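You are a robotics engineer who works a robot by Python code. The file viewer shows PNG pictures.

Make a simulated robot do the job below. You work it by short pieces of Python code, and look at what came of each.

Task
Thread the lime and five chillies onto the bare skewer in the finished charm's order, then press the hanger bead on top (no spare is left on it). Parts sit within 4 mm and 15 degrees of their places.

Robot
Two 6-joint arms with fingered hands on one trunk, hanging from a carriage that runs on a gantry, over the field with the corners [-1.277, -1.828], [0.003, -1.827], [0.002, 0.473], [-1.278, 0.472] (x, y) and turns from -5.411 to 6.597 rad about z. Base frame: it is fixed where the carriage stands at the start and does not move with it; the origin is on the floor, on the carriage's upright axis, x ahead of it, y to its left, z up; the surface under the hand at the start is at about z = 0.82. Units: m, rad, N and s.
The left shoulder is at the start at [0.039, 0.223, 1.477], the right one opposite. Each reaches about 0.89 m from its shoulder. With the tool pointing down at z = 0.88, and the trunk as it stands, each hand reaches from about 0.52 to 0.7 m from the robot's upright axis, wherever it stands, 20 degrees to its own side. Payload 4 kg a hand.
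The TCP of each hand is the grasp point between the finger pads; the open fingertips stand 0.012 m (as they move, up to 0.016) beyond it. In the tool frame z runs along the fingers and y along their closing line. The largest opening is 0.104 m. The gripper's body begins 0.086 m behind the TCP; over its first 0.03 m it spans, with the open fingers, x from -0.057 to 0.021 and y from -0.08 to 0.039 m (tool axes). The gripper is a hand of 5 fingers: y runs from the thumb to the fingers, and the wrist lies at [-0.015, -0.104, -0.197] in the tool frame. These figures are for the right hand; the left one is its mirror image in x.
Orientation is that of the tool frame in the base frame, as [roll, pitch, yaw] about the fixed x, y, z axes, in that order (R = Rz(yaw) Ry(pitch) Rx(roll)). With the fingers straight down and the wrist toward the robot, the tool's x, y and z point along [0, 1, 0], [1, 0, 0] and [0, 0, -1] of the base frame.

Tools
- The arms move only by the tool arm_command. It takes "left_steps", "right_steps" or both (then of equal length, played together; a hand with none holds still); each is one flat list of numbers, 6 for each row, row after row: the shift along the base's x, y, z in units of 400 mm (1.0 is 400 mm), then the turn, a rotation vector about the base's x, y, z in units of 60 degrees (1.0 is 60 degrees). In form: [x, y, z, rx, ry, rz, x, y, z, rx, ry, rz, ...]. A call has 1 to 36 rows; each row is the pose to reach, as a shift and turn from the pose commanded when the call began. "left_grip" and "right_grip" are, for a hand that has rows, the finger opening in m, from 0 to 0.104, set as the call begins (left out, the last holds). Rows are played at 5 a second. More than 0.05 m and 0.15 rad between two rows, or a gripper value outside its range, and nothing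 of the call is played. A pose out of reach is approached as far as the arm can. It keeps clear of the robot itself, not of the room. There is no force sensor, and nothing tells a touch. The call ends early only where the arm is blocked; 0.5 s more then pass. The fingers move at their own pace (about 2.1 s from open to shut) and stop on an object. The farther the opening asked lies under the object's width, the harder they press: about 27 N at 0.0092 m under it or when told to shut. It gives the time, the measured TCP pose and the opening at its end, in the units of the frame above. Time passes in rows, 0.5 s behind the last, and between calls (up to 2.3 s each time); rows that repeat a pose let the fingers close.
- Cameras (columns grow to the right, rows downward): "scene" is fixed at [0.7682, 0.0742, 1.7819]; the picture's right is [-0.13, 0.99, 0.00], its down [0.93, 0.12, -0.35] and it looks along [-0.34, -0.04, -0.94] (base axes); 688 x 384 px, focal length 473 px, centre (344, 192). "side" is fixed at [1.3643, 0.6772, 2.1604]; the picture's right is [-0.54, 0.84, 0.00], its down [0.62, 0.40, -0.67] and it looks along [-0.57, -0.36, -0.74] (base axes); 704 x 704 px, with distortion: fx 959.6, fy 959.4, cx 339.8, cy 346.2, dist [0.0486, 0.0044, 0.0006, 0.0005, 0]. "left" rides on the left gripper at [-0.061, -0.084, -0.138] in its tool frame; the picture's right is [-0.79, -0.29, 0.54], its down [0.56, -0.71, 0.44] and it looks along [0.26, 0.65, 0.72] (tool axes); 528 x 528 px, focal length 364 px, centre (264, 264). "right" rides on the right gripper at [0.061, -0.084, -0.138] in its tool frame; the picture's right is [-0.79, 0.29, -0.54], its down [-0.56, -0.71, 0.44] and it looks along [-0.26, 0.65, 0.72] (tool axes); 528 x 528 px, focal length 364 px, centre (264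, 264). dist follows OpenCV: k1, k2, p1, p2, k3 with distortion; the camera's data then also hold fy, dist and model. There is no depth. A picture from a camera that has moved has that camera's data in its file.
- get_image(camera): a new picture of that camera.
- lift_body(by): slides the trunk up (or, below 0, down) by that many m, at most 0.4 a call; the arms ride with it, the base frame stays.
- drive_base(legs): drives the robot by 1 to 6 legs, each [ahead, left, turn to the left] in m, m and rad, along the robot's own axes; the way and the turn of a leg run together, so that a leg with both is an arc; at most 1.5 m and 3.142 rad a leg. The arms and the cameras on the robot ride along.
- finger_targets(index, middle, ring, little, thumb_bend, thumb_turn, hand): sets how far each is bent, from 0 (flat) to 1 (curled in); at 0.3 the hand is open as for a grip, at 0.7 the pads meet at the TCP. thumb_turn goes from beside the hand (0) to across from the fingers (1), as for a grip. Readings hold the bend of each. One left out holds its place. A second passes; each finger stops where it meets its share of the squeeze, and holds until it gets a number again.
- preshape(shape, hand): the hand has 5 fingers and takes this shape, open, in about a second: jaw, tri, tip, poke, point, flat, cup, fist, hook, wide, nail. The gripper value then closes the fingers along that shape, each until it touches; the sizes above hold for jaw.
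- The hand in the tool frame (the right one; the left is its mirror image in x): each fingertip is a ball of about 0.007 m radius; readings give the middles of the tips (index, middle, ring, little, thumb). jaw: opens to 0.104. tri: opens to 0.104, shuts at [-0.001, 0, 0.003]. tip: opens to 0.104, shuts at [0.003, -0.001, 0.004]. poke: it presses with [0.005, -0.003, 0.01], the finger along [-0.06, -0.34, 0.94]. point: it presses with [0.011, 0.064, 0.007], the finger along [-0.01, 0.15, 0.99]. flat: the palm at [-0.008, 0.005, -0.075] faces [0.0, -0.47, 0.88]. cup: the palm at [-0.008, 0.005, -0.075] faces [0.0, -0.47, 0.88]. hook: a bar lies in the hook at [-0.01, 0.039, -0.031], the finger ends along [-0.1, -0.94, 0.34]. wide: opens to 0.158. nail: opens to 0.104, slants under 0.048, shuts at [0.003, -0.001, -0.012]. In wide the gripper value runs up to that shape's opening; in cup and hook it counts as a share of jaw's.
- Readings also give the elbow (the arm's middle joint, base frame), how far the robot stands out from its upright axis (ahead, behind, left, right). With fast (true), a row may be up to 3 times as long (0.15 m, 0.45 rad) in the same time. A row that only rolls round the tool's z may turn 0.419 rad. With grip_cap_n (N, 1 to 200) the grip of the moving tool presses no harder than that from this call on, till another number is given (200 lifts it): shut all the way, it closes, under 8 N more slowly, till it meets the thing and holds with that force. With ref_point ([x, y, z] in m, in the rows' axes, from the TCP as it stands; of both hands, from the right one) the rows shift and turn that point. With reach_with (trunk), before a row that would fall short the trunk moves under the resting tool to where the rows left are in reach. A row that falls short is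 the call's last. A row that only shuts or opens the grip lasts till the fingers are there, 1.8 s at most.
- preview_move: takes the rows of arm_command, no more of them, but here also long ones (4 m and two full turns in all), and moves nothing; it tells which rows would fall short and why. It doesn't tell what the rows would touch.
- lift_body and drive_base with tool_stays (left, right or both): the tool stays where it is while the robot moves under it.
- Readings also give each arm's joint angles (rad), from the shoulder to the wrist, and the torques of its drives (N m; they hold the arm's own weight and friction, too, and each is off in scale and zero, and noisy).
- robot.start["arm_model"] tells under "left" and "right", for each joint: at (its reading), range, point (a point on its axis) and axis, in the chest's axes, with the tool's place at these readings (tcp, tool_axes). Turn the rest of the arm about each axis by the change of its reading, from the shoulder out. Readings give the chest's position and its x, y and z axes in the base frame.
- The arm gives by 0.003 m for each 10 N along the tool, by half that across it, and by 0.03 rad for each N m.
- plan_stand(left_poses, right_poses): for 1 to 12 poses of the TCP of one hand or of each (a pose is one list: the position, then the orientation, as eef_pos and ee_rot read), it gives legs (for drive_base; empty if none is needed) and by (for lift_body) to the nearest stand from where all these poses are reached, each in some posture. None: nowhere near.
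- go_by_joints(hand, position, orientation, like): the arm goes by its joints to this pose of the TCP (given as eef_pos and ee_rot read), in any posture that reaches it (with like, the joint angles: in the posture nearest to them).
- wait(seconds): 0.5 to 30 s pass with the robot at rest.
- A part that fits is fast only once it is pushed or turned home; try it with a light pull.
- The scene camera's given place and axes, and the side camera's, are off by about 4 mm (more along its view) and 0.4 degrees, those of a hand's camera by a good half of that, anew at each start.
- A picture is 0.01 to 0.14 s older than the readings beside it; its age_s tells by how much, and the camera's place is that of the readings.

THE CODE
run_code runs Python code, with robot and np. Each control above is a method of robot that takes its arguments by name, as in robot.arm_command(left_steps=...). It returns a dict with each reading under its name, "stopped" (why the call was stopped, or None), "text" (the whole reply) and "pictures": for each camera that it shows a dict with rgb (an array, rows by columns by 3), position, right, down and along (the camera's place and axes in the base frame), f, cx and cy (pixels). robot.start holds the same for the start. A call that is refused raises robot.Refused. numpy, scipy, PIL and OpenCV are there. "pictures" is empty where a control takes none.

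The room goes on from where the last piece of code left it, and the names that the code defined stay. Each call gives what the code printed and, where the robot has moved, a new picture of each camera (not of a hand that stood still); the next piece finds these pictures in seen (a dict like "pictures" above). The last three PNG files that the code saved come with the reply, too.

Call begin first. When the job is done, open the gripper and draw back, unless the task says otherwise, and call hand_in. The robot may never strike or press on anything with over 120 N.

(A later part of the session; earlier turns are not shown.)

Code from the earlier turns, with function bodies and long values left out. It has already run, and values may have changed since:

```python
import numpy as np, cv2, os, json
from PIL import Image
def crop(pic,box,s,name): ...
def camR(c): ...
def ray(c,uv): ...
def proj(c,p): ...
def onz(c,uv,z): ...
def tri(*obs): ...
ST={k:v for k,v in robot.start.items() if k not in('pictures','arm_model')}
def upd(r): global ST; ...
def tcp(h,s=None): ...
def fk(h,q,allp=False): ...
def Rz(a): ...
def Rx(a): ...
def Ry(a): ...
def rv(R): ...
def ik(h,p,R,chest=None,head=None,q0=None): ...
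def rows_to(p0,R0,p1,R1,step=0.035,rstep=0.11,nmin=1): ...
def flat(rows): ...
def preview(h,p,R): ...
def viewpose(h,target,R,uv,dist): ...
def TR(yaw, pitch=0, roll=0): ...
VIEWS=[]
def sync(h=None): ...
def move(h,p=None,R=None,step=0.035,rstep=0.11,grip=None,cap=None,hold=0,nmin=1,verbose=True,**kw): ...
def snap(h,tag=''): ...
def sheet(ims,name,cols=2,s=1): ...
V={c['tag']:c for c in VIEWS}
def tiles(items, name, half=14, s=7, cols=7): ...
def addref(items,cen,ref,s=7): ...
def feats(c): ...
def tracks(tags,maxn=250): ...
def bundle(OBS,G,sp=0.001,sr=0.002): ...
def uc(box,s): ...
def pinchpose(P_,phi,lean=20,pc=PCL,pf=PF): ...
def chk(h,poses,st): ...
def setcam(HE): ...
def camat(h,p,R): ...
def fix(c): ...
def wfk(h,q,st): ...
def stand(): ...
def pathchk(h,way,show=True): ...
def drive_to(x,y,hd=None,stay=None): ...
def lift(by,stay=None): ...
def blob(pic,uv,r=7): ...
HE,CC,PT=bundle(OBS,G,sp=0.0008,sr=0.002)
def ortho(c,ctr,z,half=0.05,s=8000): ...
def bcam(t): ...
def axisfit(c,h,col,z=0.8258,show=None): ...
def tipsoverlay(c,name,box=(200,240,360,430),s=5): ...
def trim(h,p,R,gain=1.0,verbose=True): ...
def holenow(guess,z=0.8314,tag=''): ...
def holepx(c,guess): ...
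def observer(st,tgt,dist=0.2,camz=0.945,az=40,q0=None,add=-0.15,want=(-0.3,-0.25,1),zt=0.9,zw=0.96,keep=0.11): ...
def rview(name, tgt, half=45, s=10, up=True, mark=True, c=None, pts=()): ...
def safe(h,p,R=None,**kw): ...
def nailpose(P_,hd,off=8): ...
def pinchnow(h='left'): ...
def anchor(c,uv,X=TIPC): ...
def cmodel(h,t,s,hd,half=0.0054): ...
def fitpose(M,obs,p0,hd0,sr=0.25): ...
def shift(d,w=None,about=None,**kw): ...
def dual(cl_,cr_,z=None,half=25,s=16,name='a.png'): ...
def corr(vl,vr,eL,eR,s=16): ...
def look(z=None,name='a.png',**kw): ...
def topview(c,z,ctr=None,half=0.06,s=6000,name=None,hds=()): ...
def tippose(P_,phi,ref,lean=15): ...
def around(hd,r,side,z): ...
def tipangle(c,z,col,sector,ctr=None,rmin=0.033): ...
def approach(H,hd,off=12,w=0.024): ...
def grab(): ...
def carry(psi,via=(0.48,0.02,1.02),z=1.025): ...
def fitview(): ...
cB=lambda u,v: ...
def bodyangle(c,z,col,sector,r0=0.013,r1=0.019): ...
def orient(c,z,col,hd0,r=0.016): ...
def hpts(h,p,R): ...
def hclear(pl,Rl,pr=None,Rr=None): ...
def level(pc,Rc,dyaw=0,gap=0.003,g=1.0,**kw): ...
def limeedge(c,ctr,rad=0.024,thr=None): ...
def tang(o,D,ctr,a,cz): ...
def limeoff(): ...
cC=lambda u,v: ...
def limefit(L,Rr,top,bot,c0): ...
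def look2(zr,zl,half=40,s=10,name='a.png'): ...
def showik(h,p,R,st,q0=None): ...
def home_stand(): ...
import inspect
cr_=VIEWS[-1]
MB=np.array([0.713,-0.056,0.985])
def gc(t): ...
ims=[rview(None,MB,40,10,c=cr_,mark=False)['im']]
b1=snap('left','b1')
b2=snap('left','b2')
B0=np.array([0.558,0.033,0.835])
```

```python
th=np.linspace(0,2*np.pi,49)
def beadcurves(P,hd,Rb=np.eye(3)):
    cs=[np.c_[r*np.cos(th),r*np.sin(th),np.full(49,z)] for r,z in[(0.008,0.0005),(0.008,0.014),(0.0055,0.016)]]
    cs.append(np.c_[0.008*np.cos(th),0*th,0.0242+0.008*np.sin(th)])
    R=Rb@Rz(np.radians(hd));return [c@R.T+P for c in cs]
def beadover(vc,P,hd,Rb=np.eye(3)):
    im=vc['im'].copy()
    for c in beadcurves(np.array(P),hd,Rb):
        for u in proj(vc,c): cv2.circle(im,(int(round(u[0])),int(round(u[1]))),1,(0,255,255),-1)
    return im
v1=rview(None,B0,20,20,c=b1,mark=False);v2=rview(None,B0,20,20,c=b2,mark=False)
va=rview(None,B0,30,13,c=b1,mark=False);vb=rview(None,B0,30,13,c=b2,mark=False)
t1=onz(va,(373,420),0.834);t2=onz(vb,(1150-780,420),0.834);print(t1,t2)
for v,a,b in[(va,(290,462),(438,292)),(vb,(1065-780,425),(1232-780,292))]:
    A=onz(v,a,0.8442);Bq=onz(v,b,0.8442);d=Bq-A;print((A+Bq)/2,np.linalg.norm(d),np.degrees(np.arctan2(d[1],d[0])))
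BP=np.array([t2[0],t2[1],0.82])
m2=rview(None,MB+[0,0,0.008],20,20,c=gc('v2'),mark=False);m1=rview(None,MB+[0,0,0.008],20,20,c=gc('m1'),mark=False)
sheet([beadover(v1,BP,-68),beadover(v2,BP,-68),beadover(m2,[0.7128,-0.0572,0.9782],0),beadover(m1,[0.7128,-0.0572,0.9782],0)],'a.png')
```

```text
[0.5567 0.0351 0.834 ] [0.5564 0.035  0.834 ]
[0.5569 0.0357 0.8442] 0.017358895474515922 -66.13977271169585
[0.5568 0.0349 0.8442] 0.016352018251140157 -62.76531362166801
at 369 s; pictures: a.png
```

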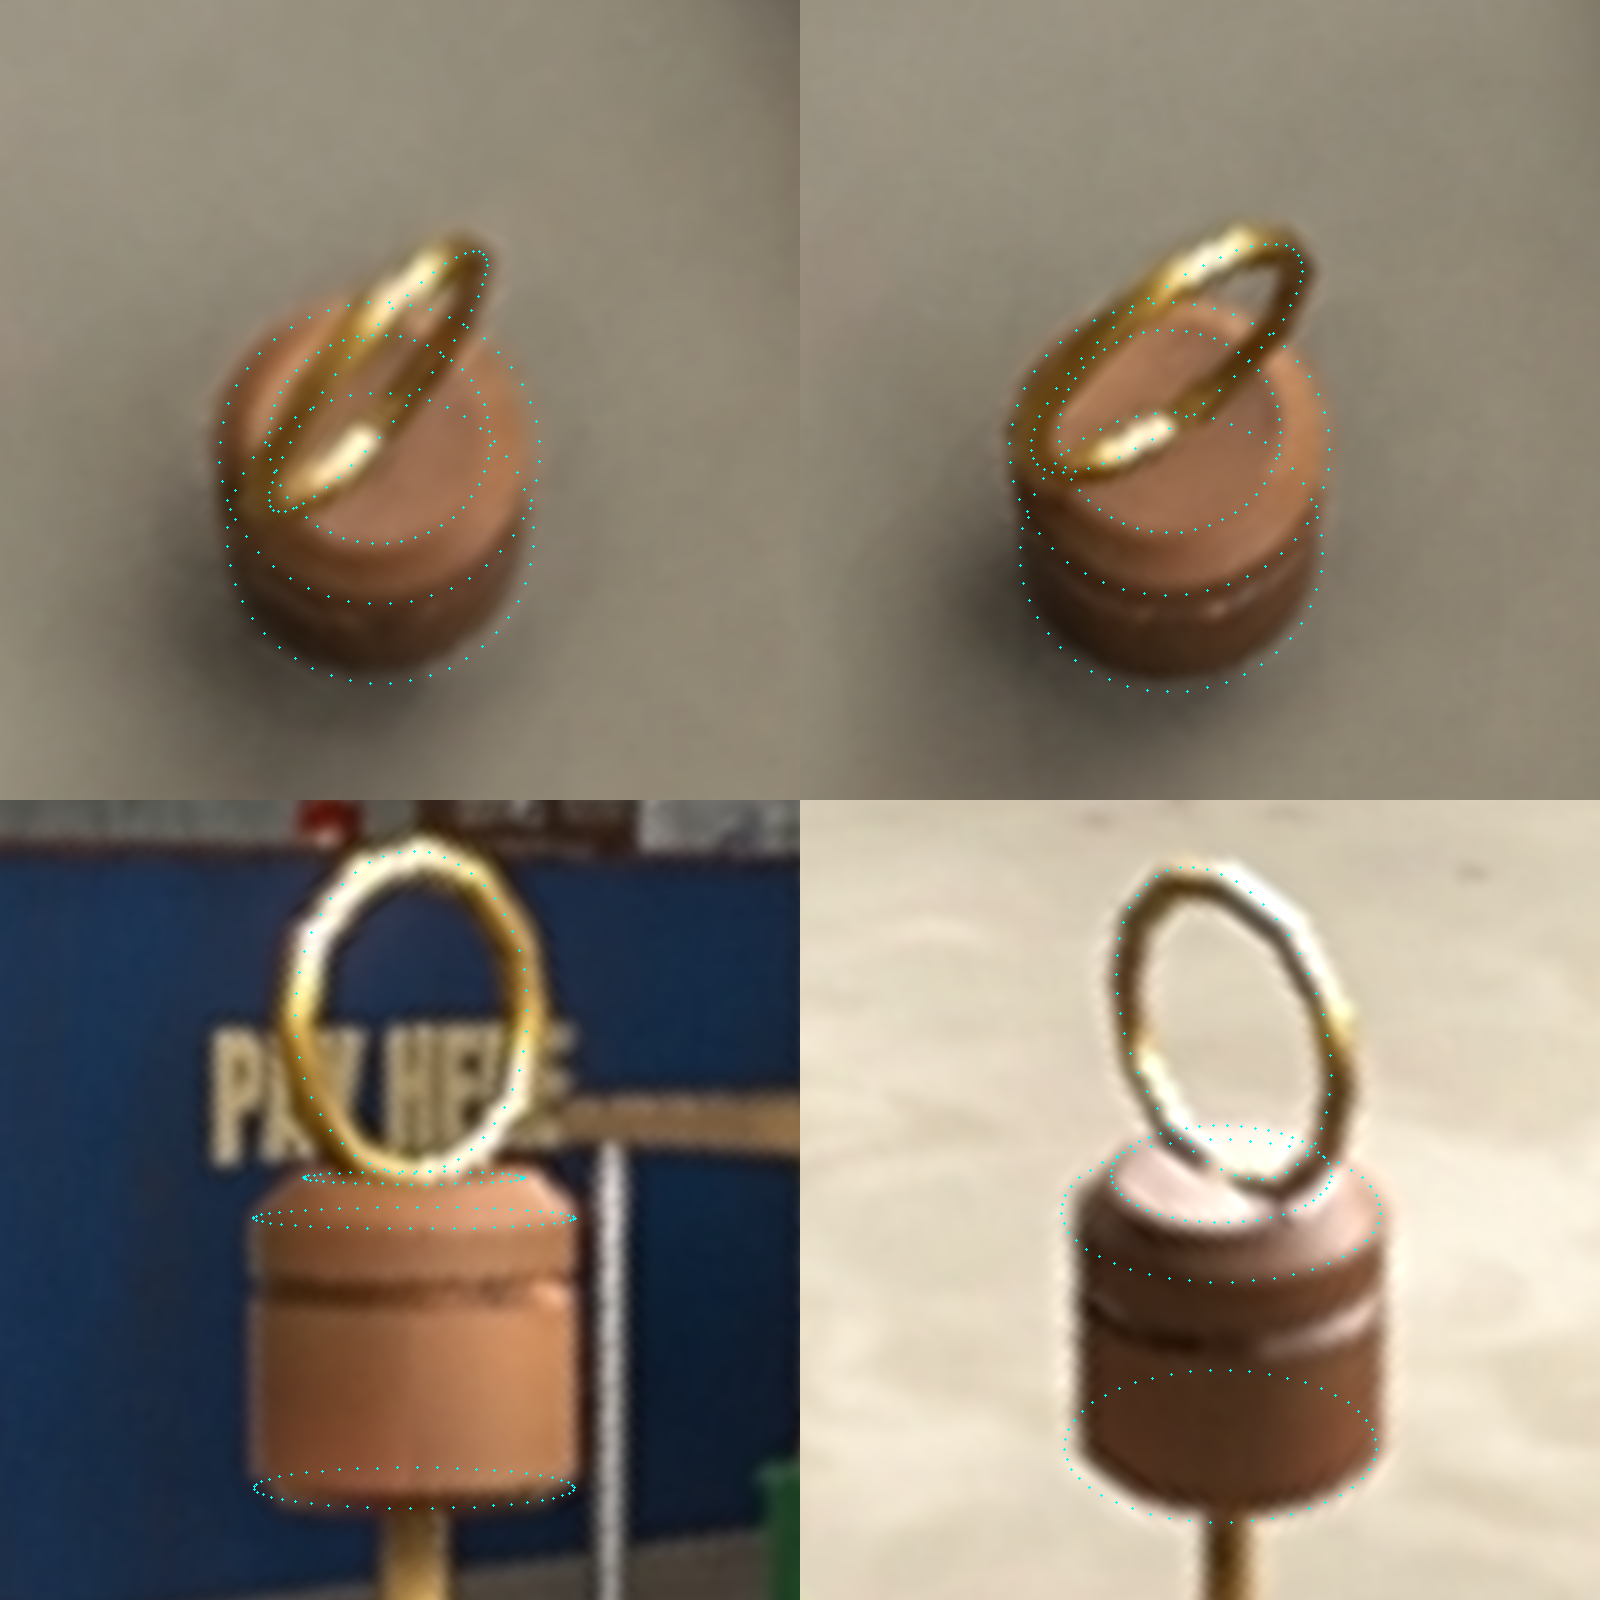

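```python
BP=np.array([0.5567,0.0352,0.82]);GB=np.array([0.0012,0.0,0.0])
def beadpose(P,psi,z):
    R=TR(psi,0,0);return np.array([P[0],P[1],z])-R@GB,R
print(pathchk('left',[beadpose(BP,-20,0.885),beadpose(BP,-20,0.833),beadpose(BP,-20,0.85),beadpose([0.51,0.09],-75,0.85),beadpose([0.51,0.09],-75,0.833),beadpose([0.51,0.09],-10,0.833)]))
safe('left',*beadpose(BP,-20,0.885),grip=0.034,step=0.015)
safe('left',*beadpose(BP,-20,0.855),step=0.01)
b3=snap('left','b3');v3=rview(None,BP+[0,0,0.012],40,10,c=b3,mark=True)
Image.fromarray(beadover(v3,BP,-68)).save('a.png');print(ST['left_fingertips'],ST['left_joint torques'])
```

```text
left margin 0.32 err 0.0 maxdq 0.1 q [ 0.06 -0.08  0.    1.48 -0.27 -0.92  0.32] wrist [0.463 0.084 1.082] elbow [0.176 0.21  1.111]
left margin 0.33 err 0.0 maxdq 0.11 q [ 0.09 -0.07  0.    1.27 -0.31 -0.74  0.39] wrist [0.463 0.084 1.03 ] elbow [0.186 0.208 1.112]
left margin 0.33 err 0.0 maxdq 0.04 q [ 0.07 -0.07  0.    1.34 -0.29 -0.8   0.37] wrist [0.463 0.084 1.047] elbow [0.182 0.209 1.111]
left margin 0.37 err 0.0 maxdq 0.24 q [-0.04  0.22  0.    1.58  0.69 -1.07 -0.84] wrist [0.496 0.194 1.047] elbow [0.207 0.315 1.115]
left margin 0.61 err 0.0 maxdq 0.03 q [-0.02  0.21  0.    1.51  0.7  -1.03 -0.88] wrist [0.496 0.194 1.03 ] elbow [0.209 0.309 1.114]
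left margin 0.33 err 0.0 maxdq 0.24 q [-0.11 -0.07  0.    1.45 -0.44 -0.78  0.61] wrist [0.41  0.122 1.03 ] elbow [0.131 0.245 1.107]
True
left at [0.5587 0.0334 0.8844] err mm [ 2.4 -0.7 -0.6] rot err [0.07 0.19 0.02] w 0.0353
left at [0.5572 0.0331 0.8549] err mm [ 0.9 -1.  -0.1] rot err [ 0.18  0.34 -0.1 ] w 0.0353
[[-0.0078, 0.0246, 0.0036], [0.0104, 0.0243, 0.0046], [0.0253, -0.0068, -0.0544], [0.0421, -0.0098, -0.062], [-0.0003, -0.0246, 0.0028]] [9.32, 0.34, -0.19, 6.68, -0.9, 0.49, 0.2]
at 371 s; pictures: scene, left, side, a.png
```

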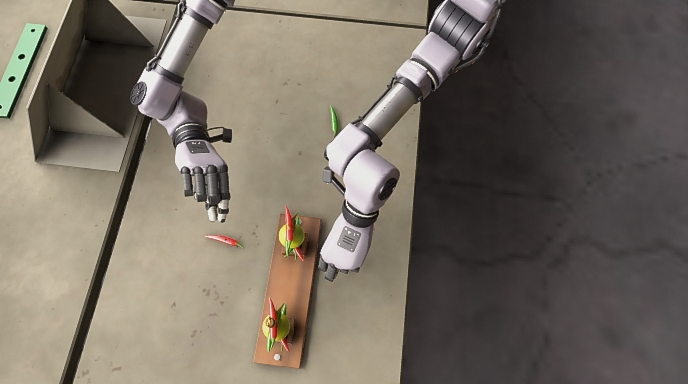

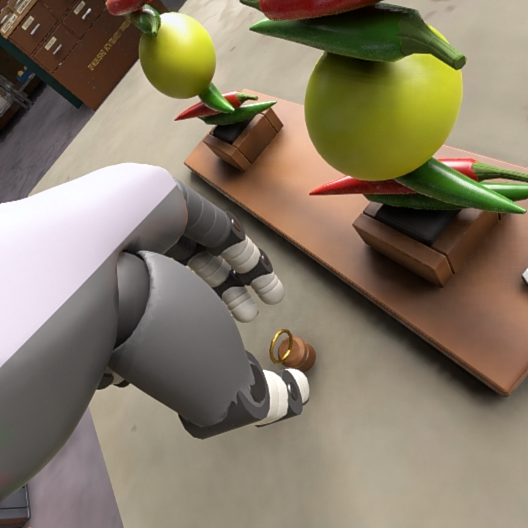

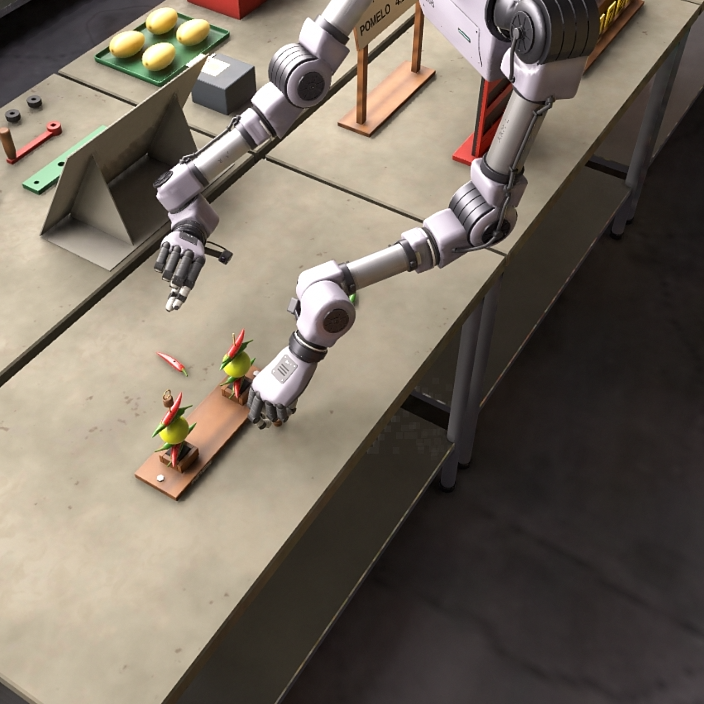

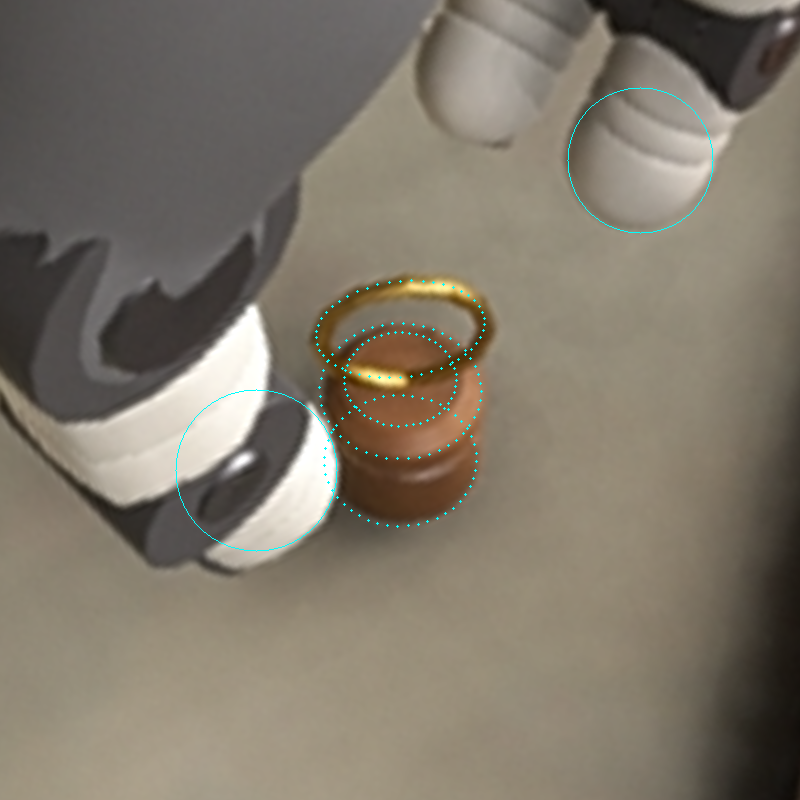

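```python
def beadlook(P,hd,name='a.png',half=30,s=13):
    b=snap('left');v=rview(None,np.array(P)+[0,0,0.012],half,s,c=b,mark=True);p,R=tcp('left')
    print('bead in tool',((np.array(P)-p)@R*1e3).round(1),'tips',(np.array(ST['left_fingertips'])[[0,1,4]]*1e3).round(1).tolist(),'w',ST['left_width'],ST['left_joint torques'])
    im=beadover(v,P,hd)
    if name: Image.fromarray(im).save(name)
    return im
shift([-0.0005,0.0008,-0.015],step=0.006)
i0=beadlook(BP,-67,None)
shift([0,0,0.8335-tcp('left')[0][2]],step=0.003)
i1=beadlook(BP,-67,None);sheet([i0,i1],'a.png')
```

```text
left at [0.5567 0.0345 0.8388] err mm [ 0.9 -0.4 -1.2] rot err [ 0.14  0.23 -0.1 ] w 0.0353
bead in tool [ 0.6 -0.2 18.8] tips [[-7.8, 24.6, 3.6], [10.4, 24.3, 4.6], [-0.3, -24.6, 2.8]] w 0.0353 [9.52, 0.7, -0.18, 7.49, -1.03, 0.34, 0.12]
left at [0.5584 0.0346 0.8345] err mm [ 2.6 -0.3 -0.2] rot err [ 0.18  0.34 -0.1 ] w 0.0353
bead in tool [-0.  -1.7 14.5] tips [[-7.8, 24.6, 3.6], [10.4, 24.3, 4.6], [-0.3, -24.6, 2.8]] w 0.0353 [9.64, 0.35, 0.24, 7.04, -1.07, 0.54, 0.16]
at 373 s; pictures: scene, left, side, a.png
```

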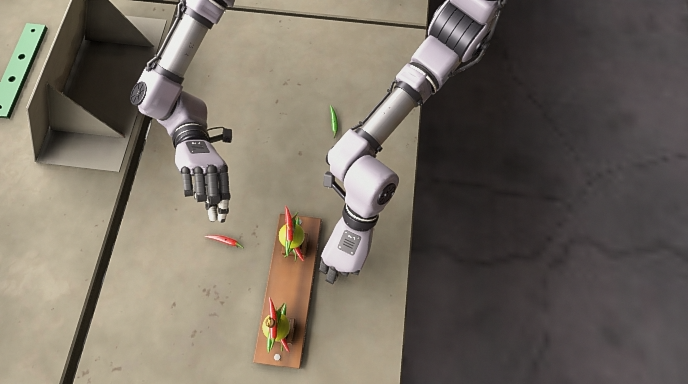

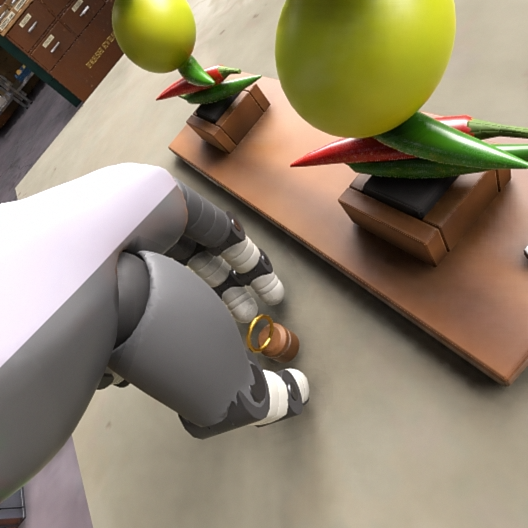

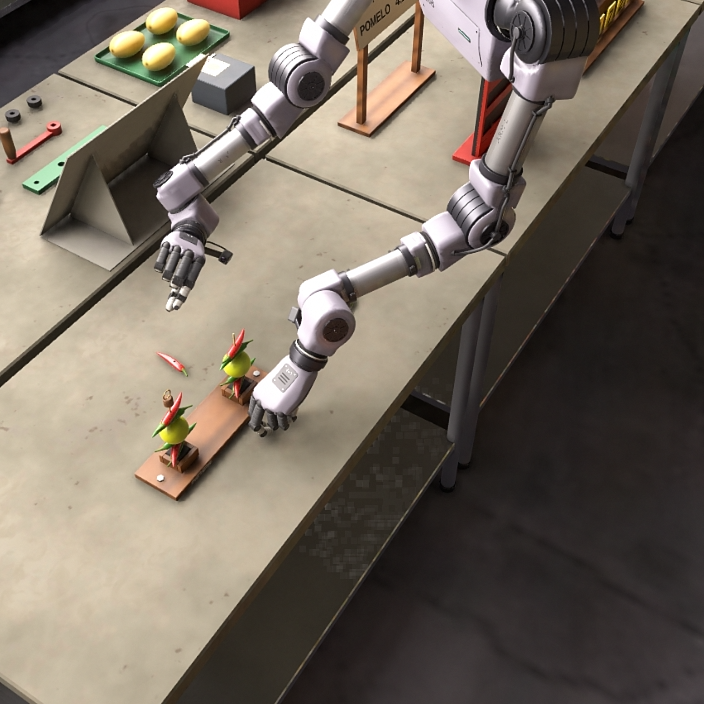

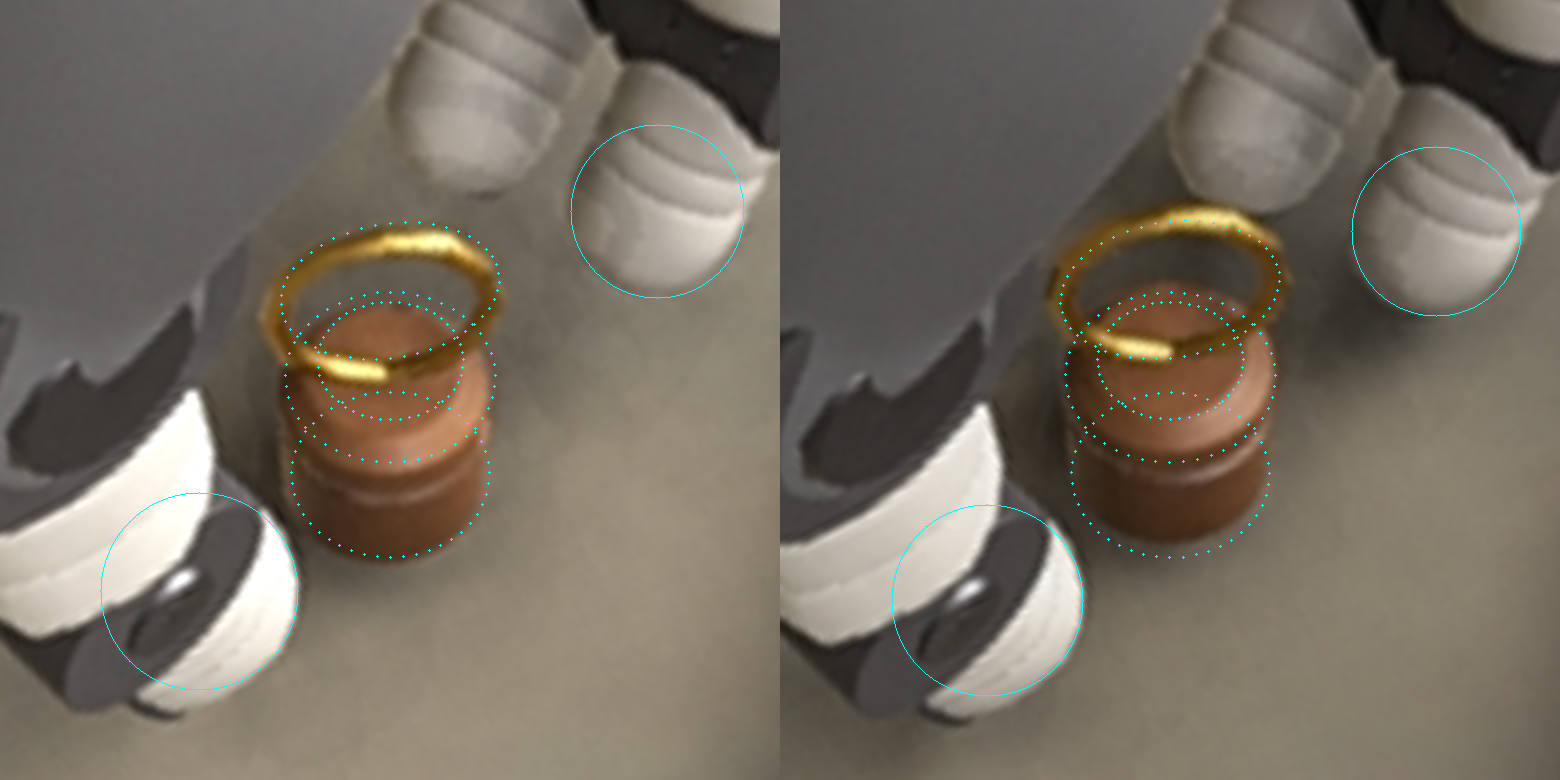

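```python
shift([0,0,-0.0015],step=0.003)
move('left',grip=0.0,cap=6,hold=8)
i0=beadlook(BP,-67,None)
p0,R0=tcp('left');shift([0,0,0.012],step=0.004,hold=2)
i1=beadlook(BP+tcp('left')[0]-p0,-67,None);sheet([i0,i1],'a.png')
```

```text
left at [0.556  0.0331 0.8335] err mm [ 0.2 -1.8  0.3] rot err [ 0.14  0.23 -0.1 ] w 0.0353
left at [0.5561 0.0331 0.8335] err mm [ 0.3 -1.8  0.3] rot err [ 0.14  0.23 -0.1 ] w 0.008
bead in tool [ 2.2 -0.1 13.5] tips [[-5.7, 6.7, 4.0], [9.9, 12.3, 4.5], [-0.4, -11.2, 3.2]] w 0.008 [9.29, -0.11, -0.6, 7.33, -0.96, 0.44, 0.15]
left at [0.5575 0.034  0.845 ] err mm [ 1.7 -0.9 -0.2] rot err [ 0.14  0.23 -0.1 ] w 0.008
bead in tool [ 2.2 -0.1 13.5] tips [[-5.7, 6.7, 4.0], [9.9, 12.3, 4.5], [-0.4, -11.2, 3.2]] w 0.008 [9.02, -0.61, -0.29, 7.6, -1.0, 0.34, 0.13]
at 378 s; pictures: scene, left, side, a.png
```

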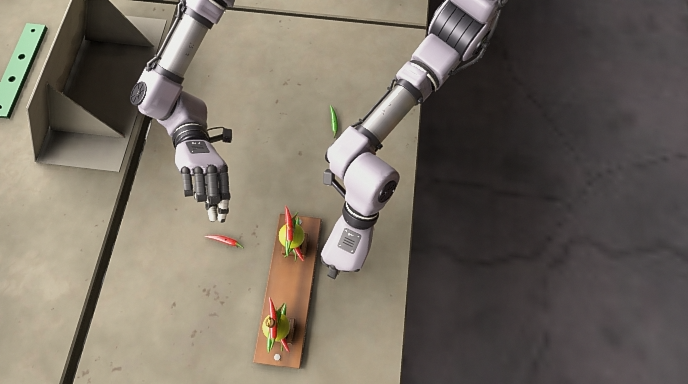

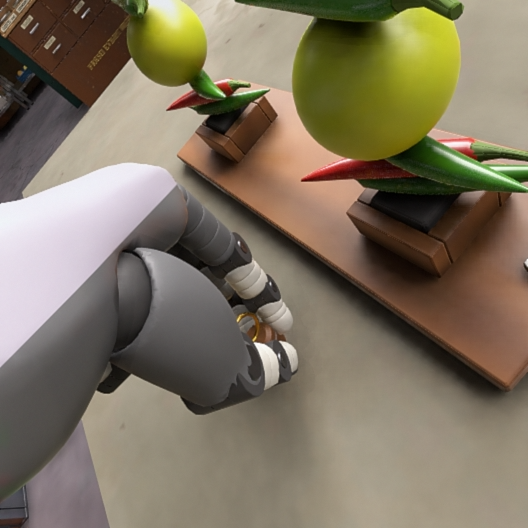

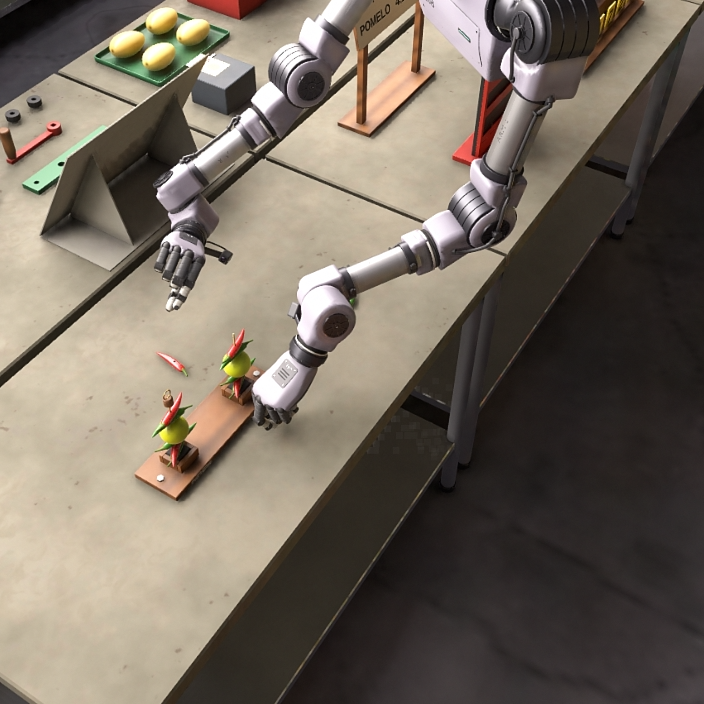

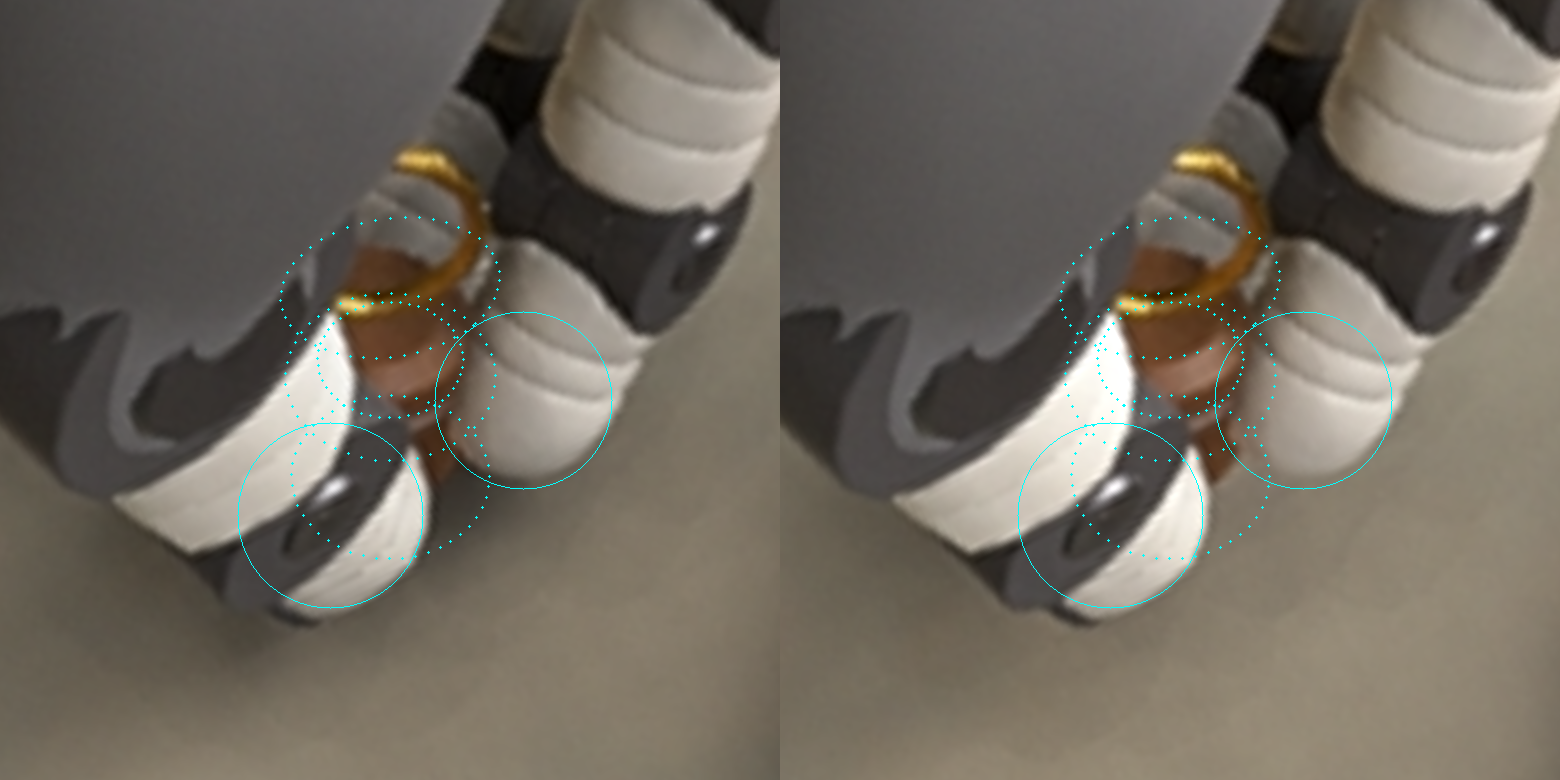

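```python
safe('left',*beadpose([0.535,0.07],-30,0.846),step=0.012,rstep=0.06)
safe('left',*beadpose([0.515,0.095],-75,0.846),step=0.012,rstep=0.07)
def inhand(x,y,z):
    p,R=tcp('left');return p+R@np.array([x,y,z])*1e-3
i0=beadlook(inhand(5.4,0.3,13.5),-122,None)
shift([0,0,0.8345-tcp('left')[0][2]],step=0.003,hold=1)
i1=beadlook(inhand(5.4,0.3,13.5),-122,None);sheet([i0,i1],'a.png')
```

```text
left at [0.5359 0.0704 0.845 ] err mm [ 1.5  1.4 -1. ] rot err [0.1  0.18 0.1 ] w 0.0081
left at [0.5166 0.093  0.8461] err mm [ 2.8 -1.7  0.1] rot err [-0.13 -0.09  0.07] w 0.008
bead in tool [ 5.4  0.3 13.5] tips [[-5.5, 6.8, 4.1], [10.6, 11.5, 2.9], [1.3, -10.1, 2.7]] w 0.008 [7.24, 5.26, -0.16, 7.1, -0.23, 0.31, 0.19]
left at [0.5151 0.0924 0.8351] err mm [ 1.3 -2.3  0.7] rot err [0.52 0.2  0.13] w 0.008
bead in tool [ 5.4  0.3 13.5] tips [[-5.5, 6.8, 4.1], [10.6, 11.5, 2.9], [1.3, -10.1, 2.7]] w 0.008 [7.93, 4.36, -0.43, 6.69, -0.32, 0.27, 0.11]
at 383 s; pictures: scene, left, side, a.png
```

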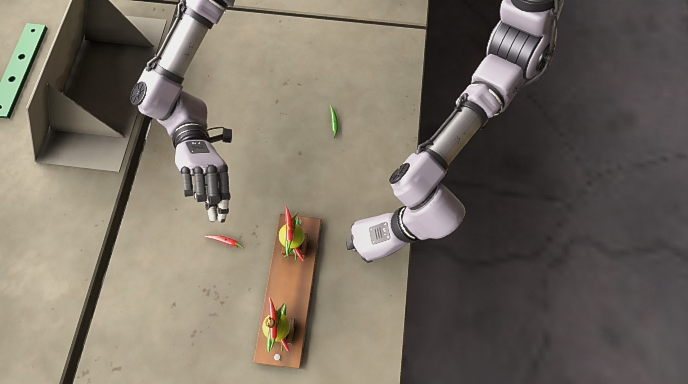

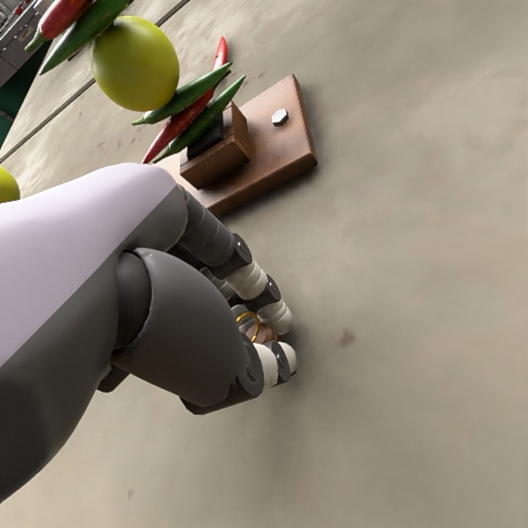

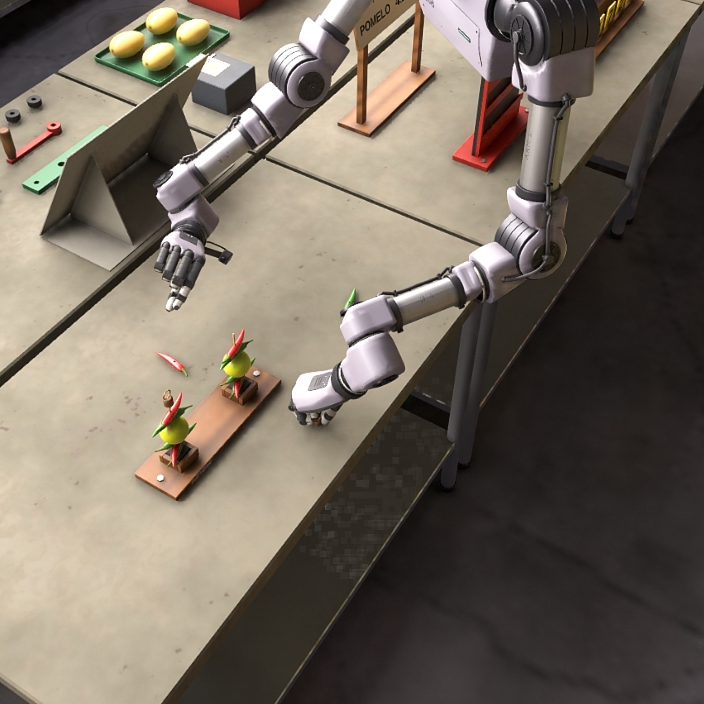

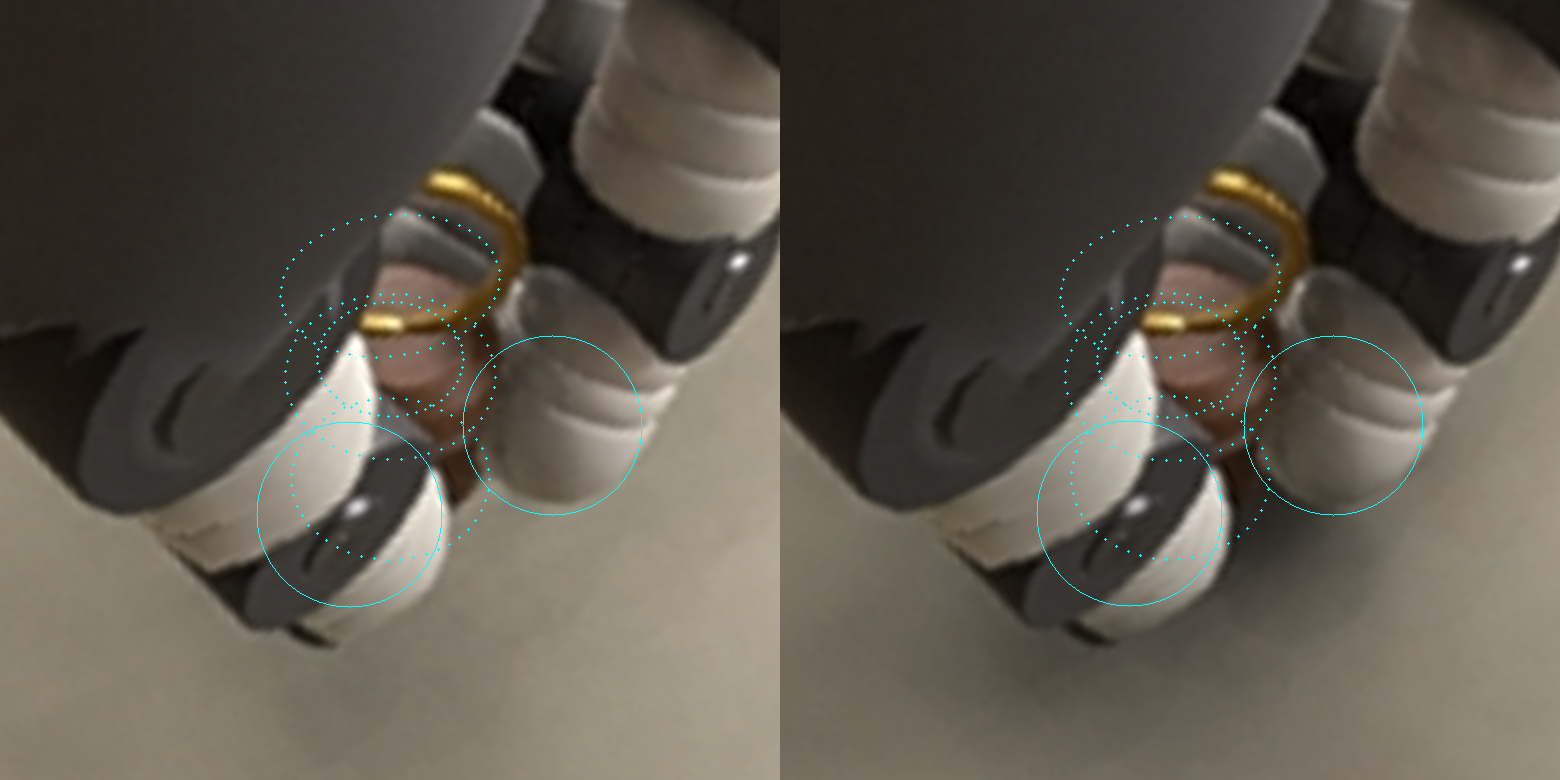

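```python
shift([0,0,-0.002],step=0.002,hold=1);print(ST['left_joint torques'])
i0=beadlook(inhand(5.4,0.3,13.0),-122,None)
P2=inhand(5.4,0.3,13.0);P2[2]=0.82
move('left',grip=0.034,hold=6)
i1=beadlook(P2,-122,None);sheet([i0,i1],'a.png')
```

```text
left at [0.5158 0.0929 0.8335] err mm [ 2.  -1.8  1.1] rot err [0.41 0.17 0.13] w 0.0081
[7.86, 4.12, -0.08, 6.94, -0.3, 0.29, 0.1]
bead in tool [ 5.4  0.3 13. ] tips [[-5.5, 6.8, 4.1], [10.6, 11.5, 2.9], [-0.5, -10.9, 2.7]] w 0.0081 [7.86, 4.12, -0.08, 6.94, -0.3, 0.29, 0.1]
left at [0.5158 0.0929 0.8336] err mm [ 2.  -1.8  1.2] rot err [0.41 0.17 0.13] w 0.0348
bead in tool [ 5.4  0.3 13.6] tips [[-8.3, 23.9, 3.4], [11.2, 23.9, 4.5], [-0.2, -25.1, 3.1]] w 0.0348 [7.8, 4.52, -0.1, 6.6, -0.26, 0.18, 0.12]
at 386 s; pictures: scene, left, side, a.png
```

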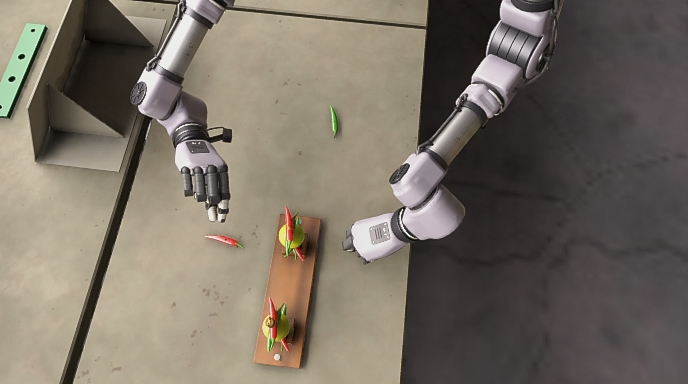

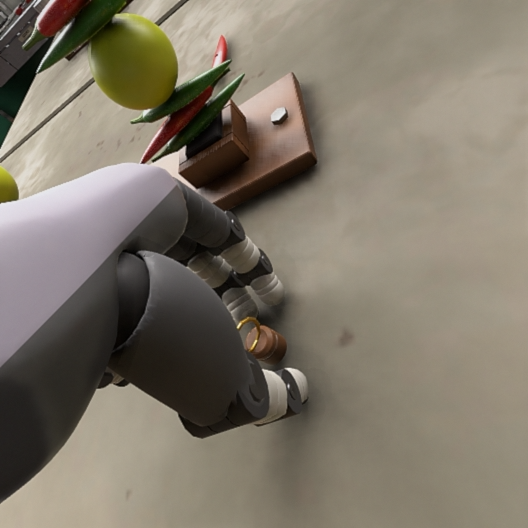

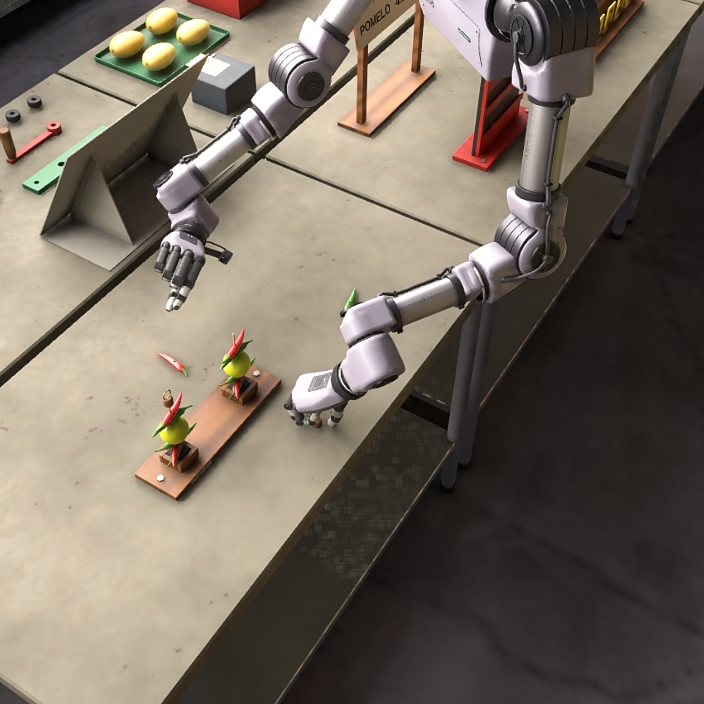

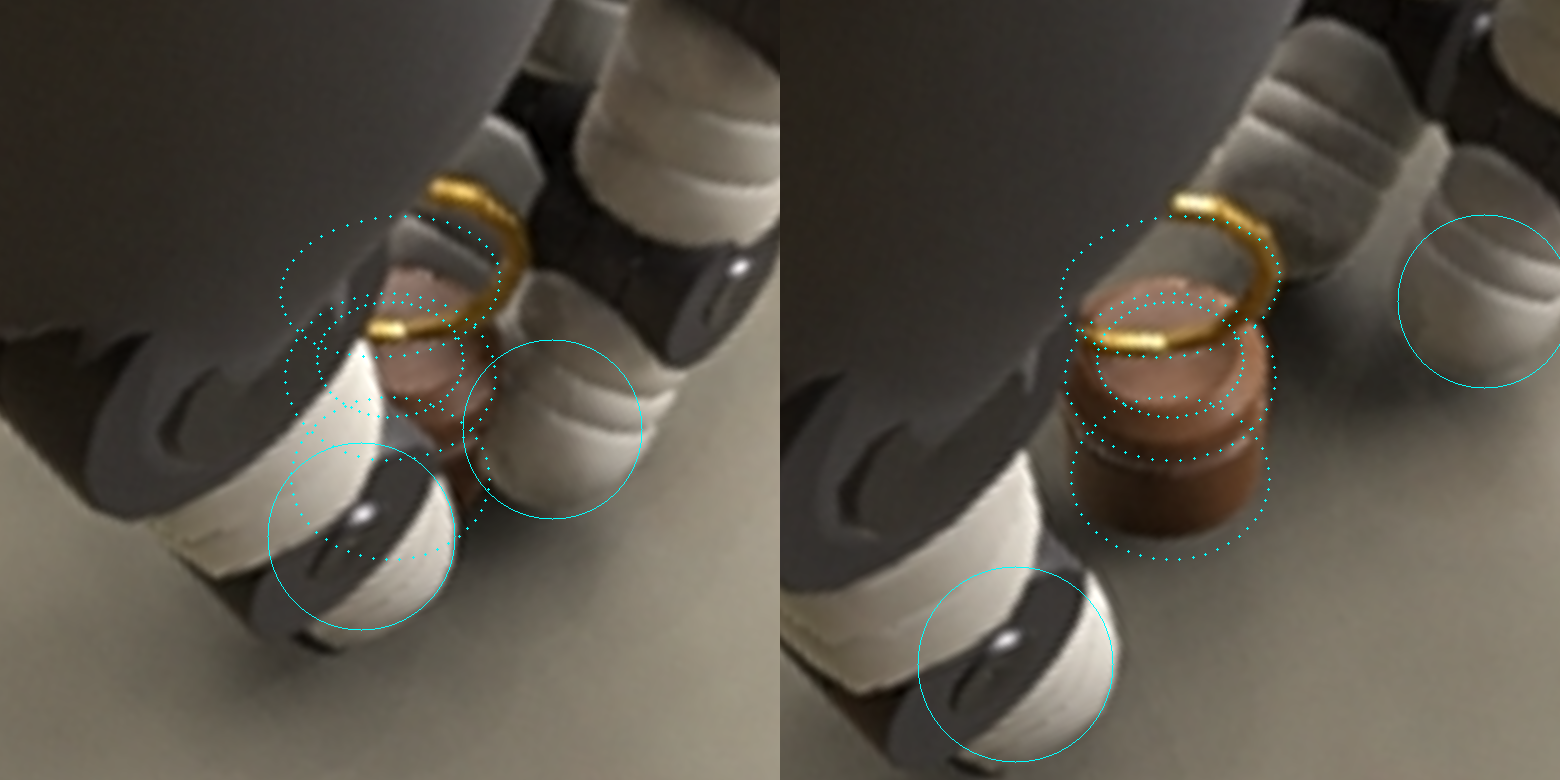

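```python
shift([0,0,0.04],step=0.008)
b4=snap('left')
safe('left',*beadpose(P2,-10,0.874),step=0.012)
b5=snap('left')
va=rview(None,P2+[0,0,0.012],20,20,c=b4,mark=False);vb=rview(None,P2+[0,0,0.012],20,20,c=b5,mark=False)
sheet([beadover(va,P2,-122),beadover(vb,P2,-122)],'a.png');print(P2)
```

```text
left at [0.5146 0.0935 0.8715] err mm [ 0.8 -1.2 -0.9] rot err [0.41 0.17 0.13] w 0.0348
left at [0.522  0.0902 0.8736] err mm [ 1.2 -2.7 -0.4] rot err [0.06 0.32 0.1 ] w 0.0348
[0.5211 0.0941 0.82  ]
at 391 s; pictures: scene, left, side, a.png
```

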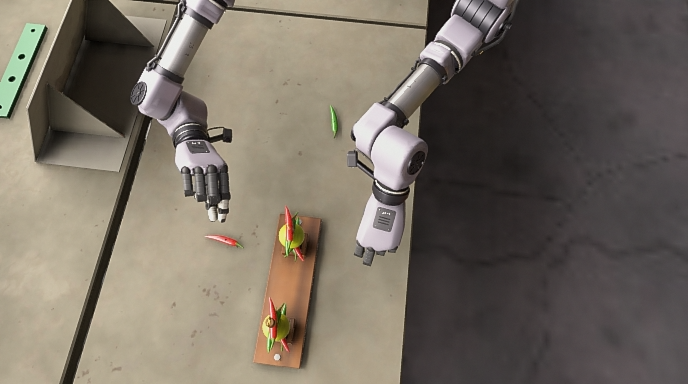

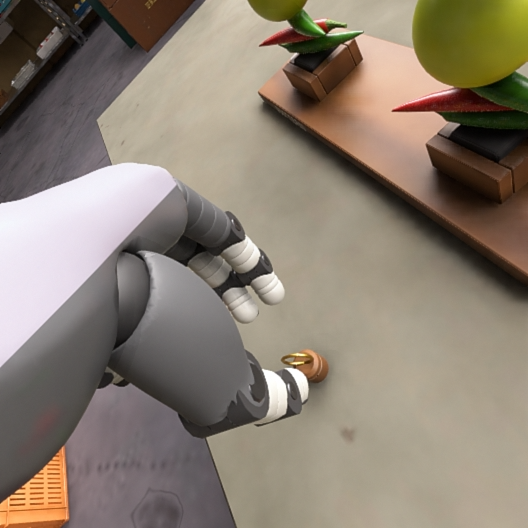

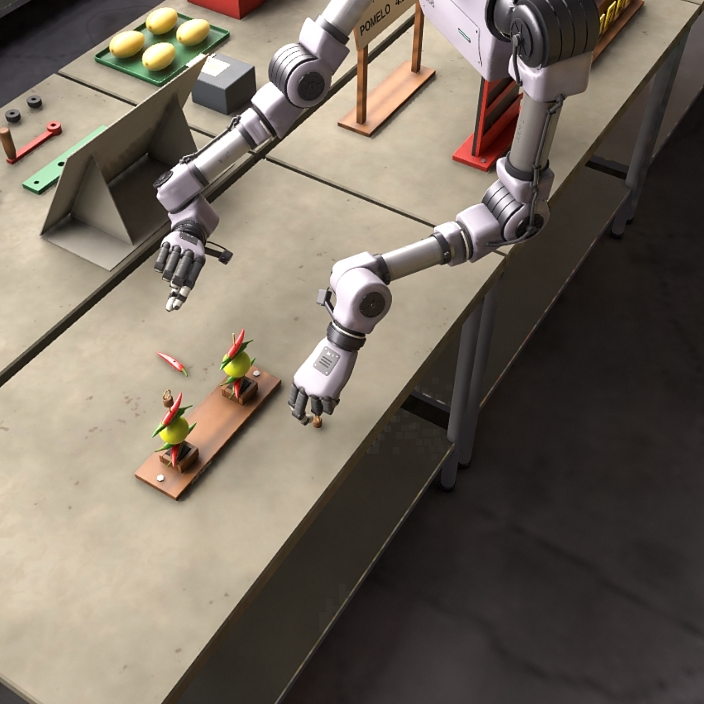

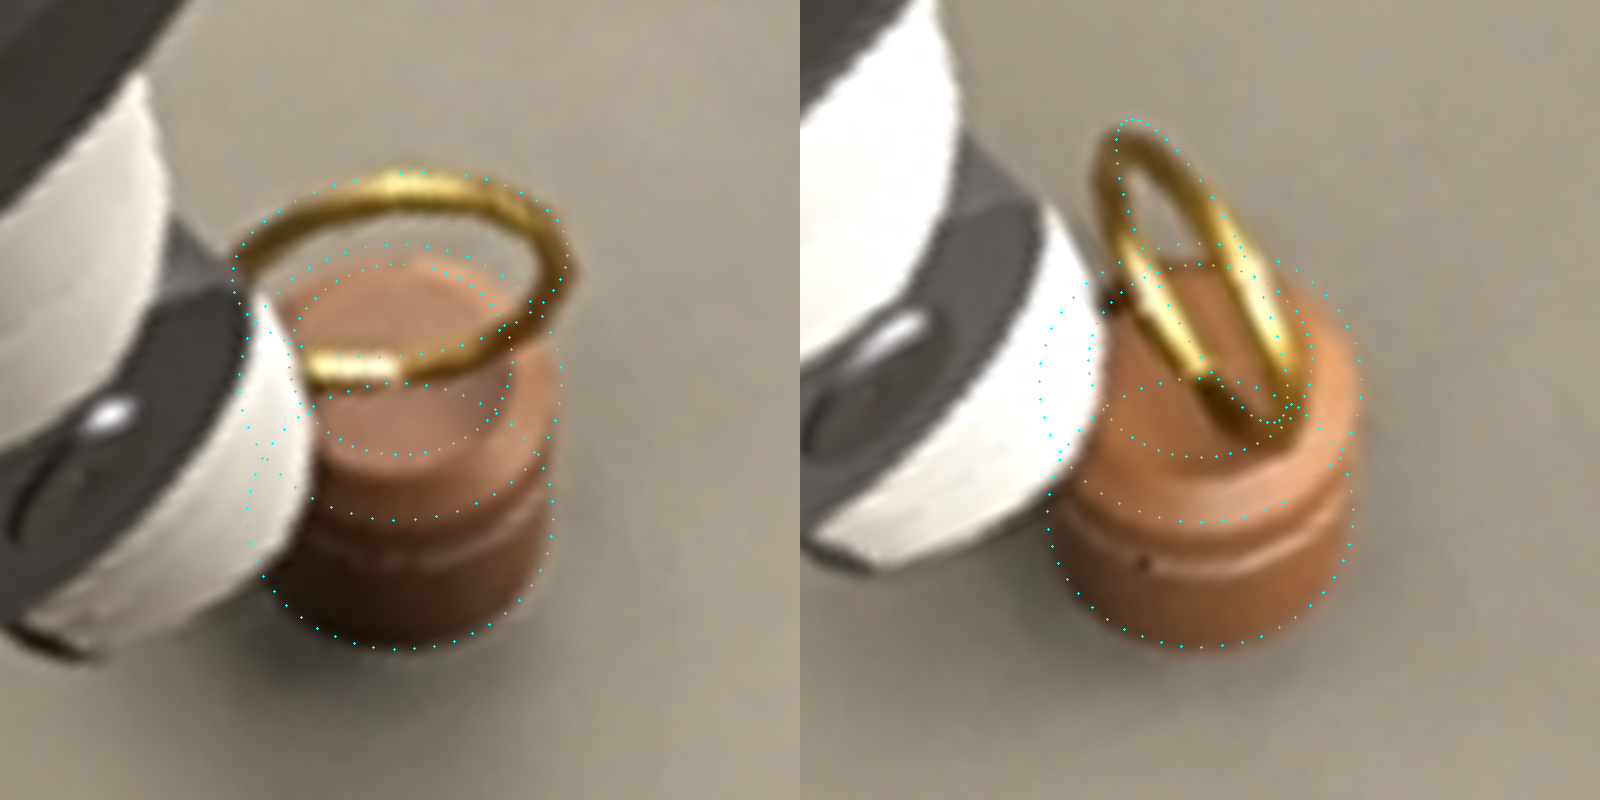

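```python
P2=np.array([0.5208,0.0938,0.82]);GB=np.array([-0.0003,0,0])
shift(np.r_[(P2-inhand(-0.3,0,0))[:2],-0.02],step=0.008)
def beadmeas(P,hd,show=None):
    # fit xy of the standing bead from its brown outline in the left picture
    b=snap('left');v=rview(None,np.array(P)+[0,0,0.012],20,20,c=b,mark=False);return v
v=beadmeas(P2,-122);i0=beadover(v,P2,-122);print(((P2-tcp('left')[0])@tcp('left')[1]*1e3).round(1))
shift([0,0,-0.014],step=0.005)
v=beadmeas(P2,-122);i1=beadover(v,P2,-122);print(((P2-tcp('left')[0])@tcp('left')[1]*1e3).round(1))
sheet([i0,i1],'a.png');print(v['right']@tcp('left')[1],v['down']@tcp('left')[1])
```

```text
left at [0.5211 0.0951 0.8544] err mm [ 1.4 -1.7  0.4] rot err [ 0.06  0.32 -0.02] w 0.0348
[-1.3  0.1 34.4]
left at [0.5217 0.0965 0.8404] err mm [ 2.  -0.3  0.4] rot err [-0.    0.33 -0.13] w 0.0348
[-2.8 -0.3 20.4]
[-0.8287  0.5597 -0.0023] [-0.461  -0.6803  0.5698]
at 393 s; pictures: scene, left, side, a.png
```

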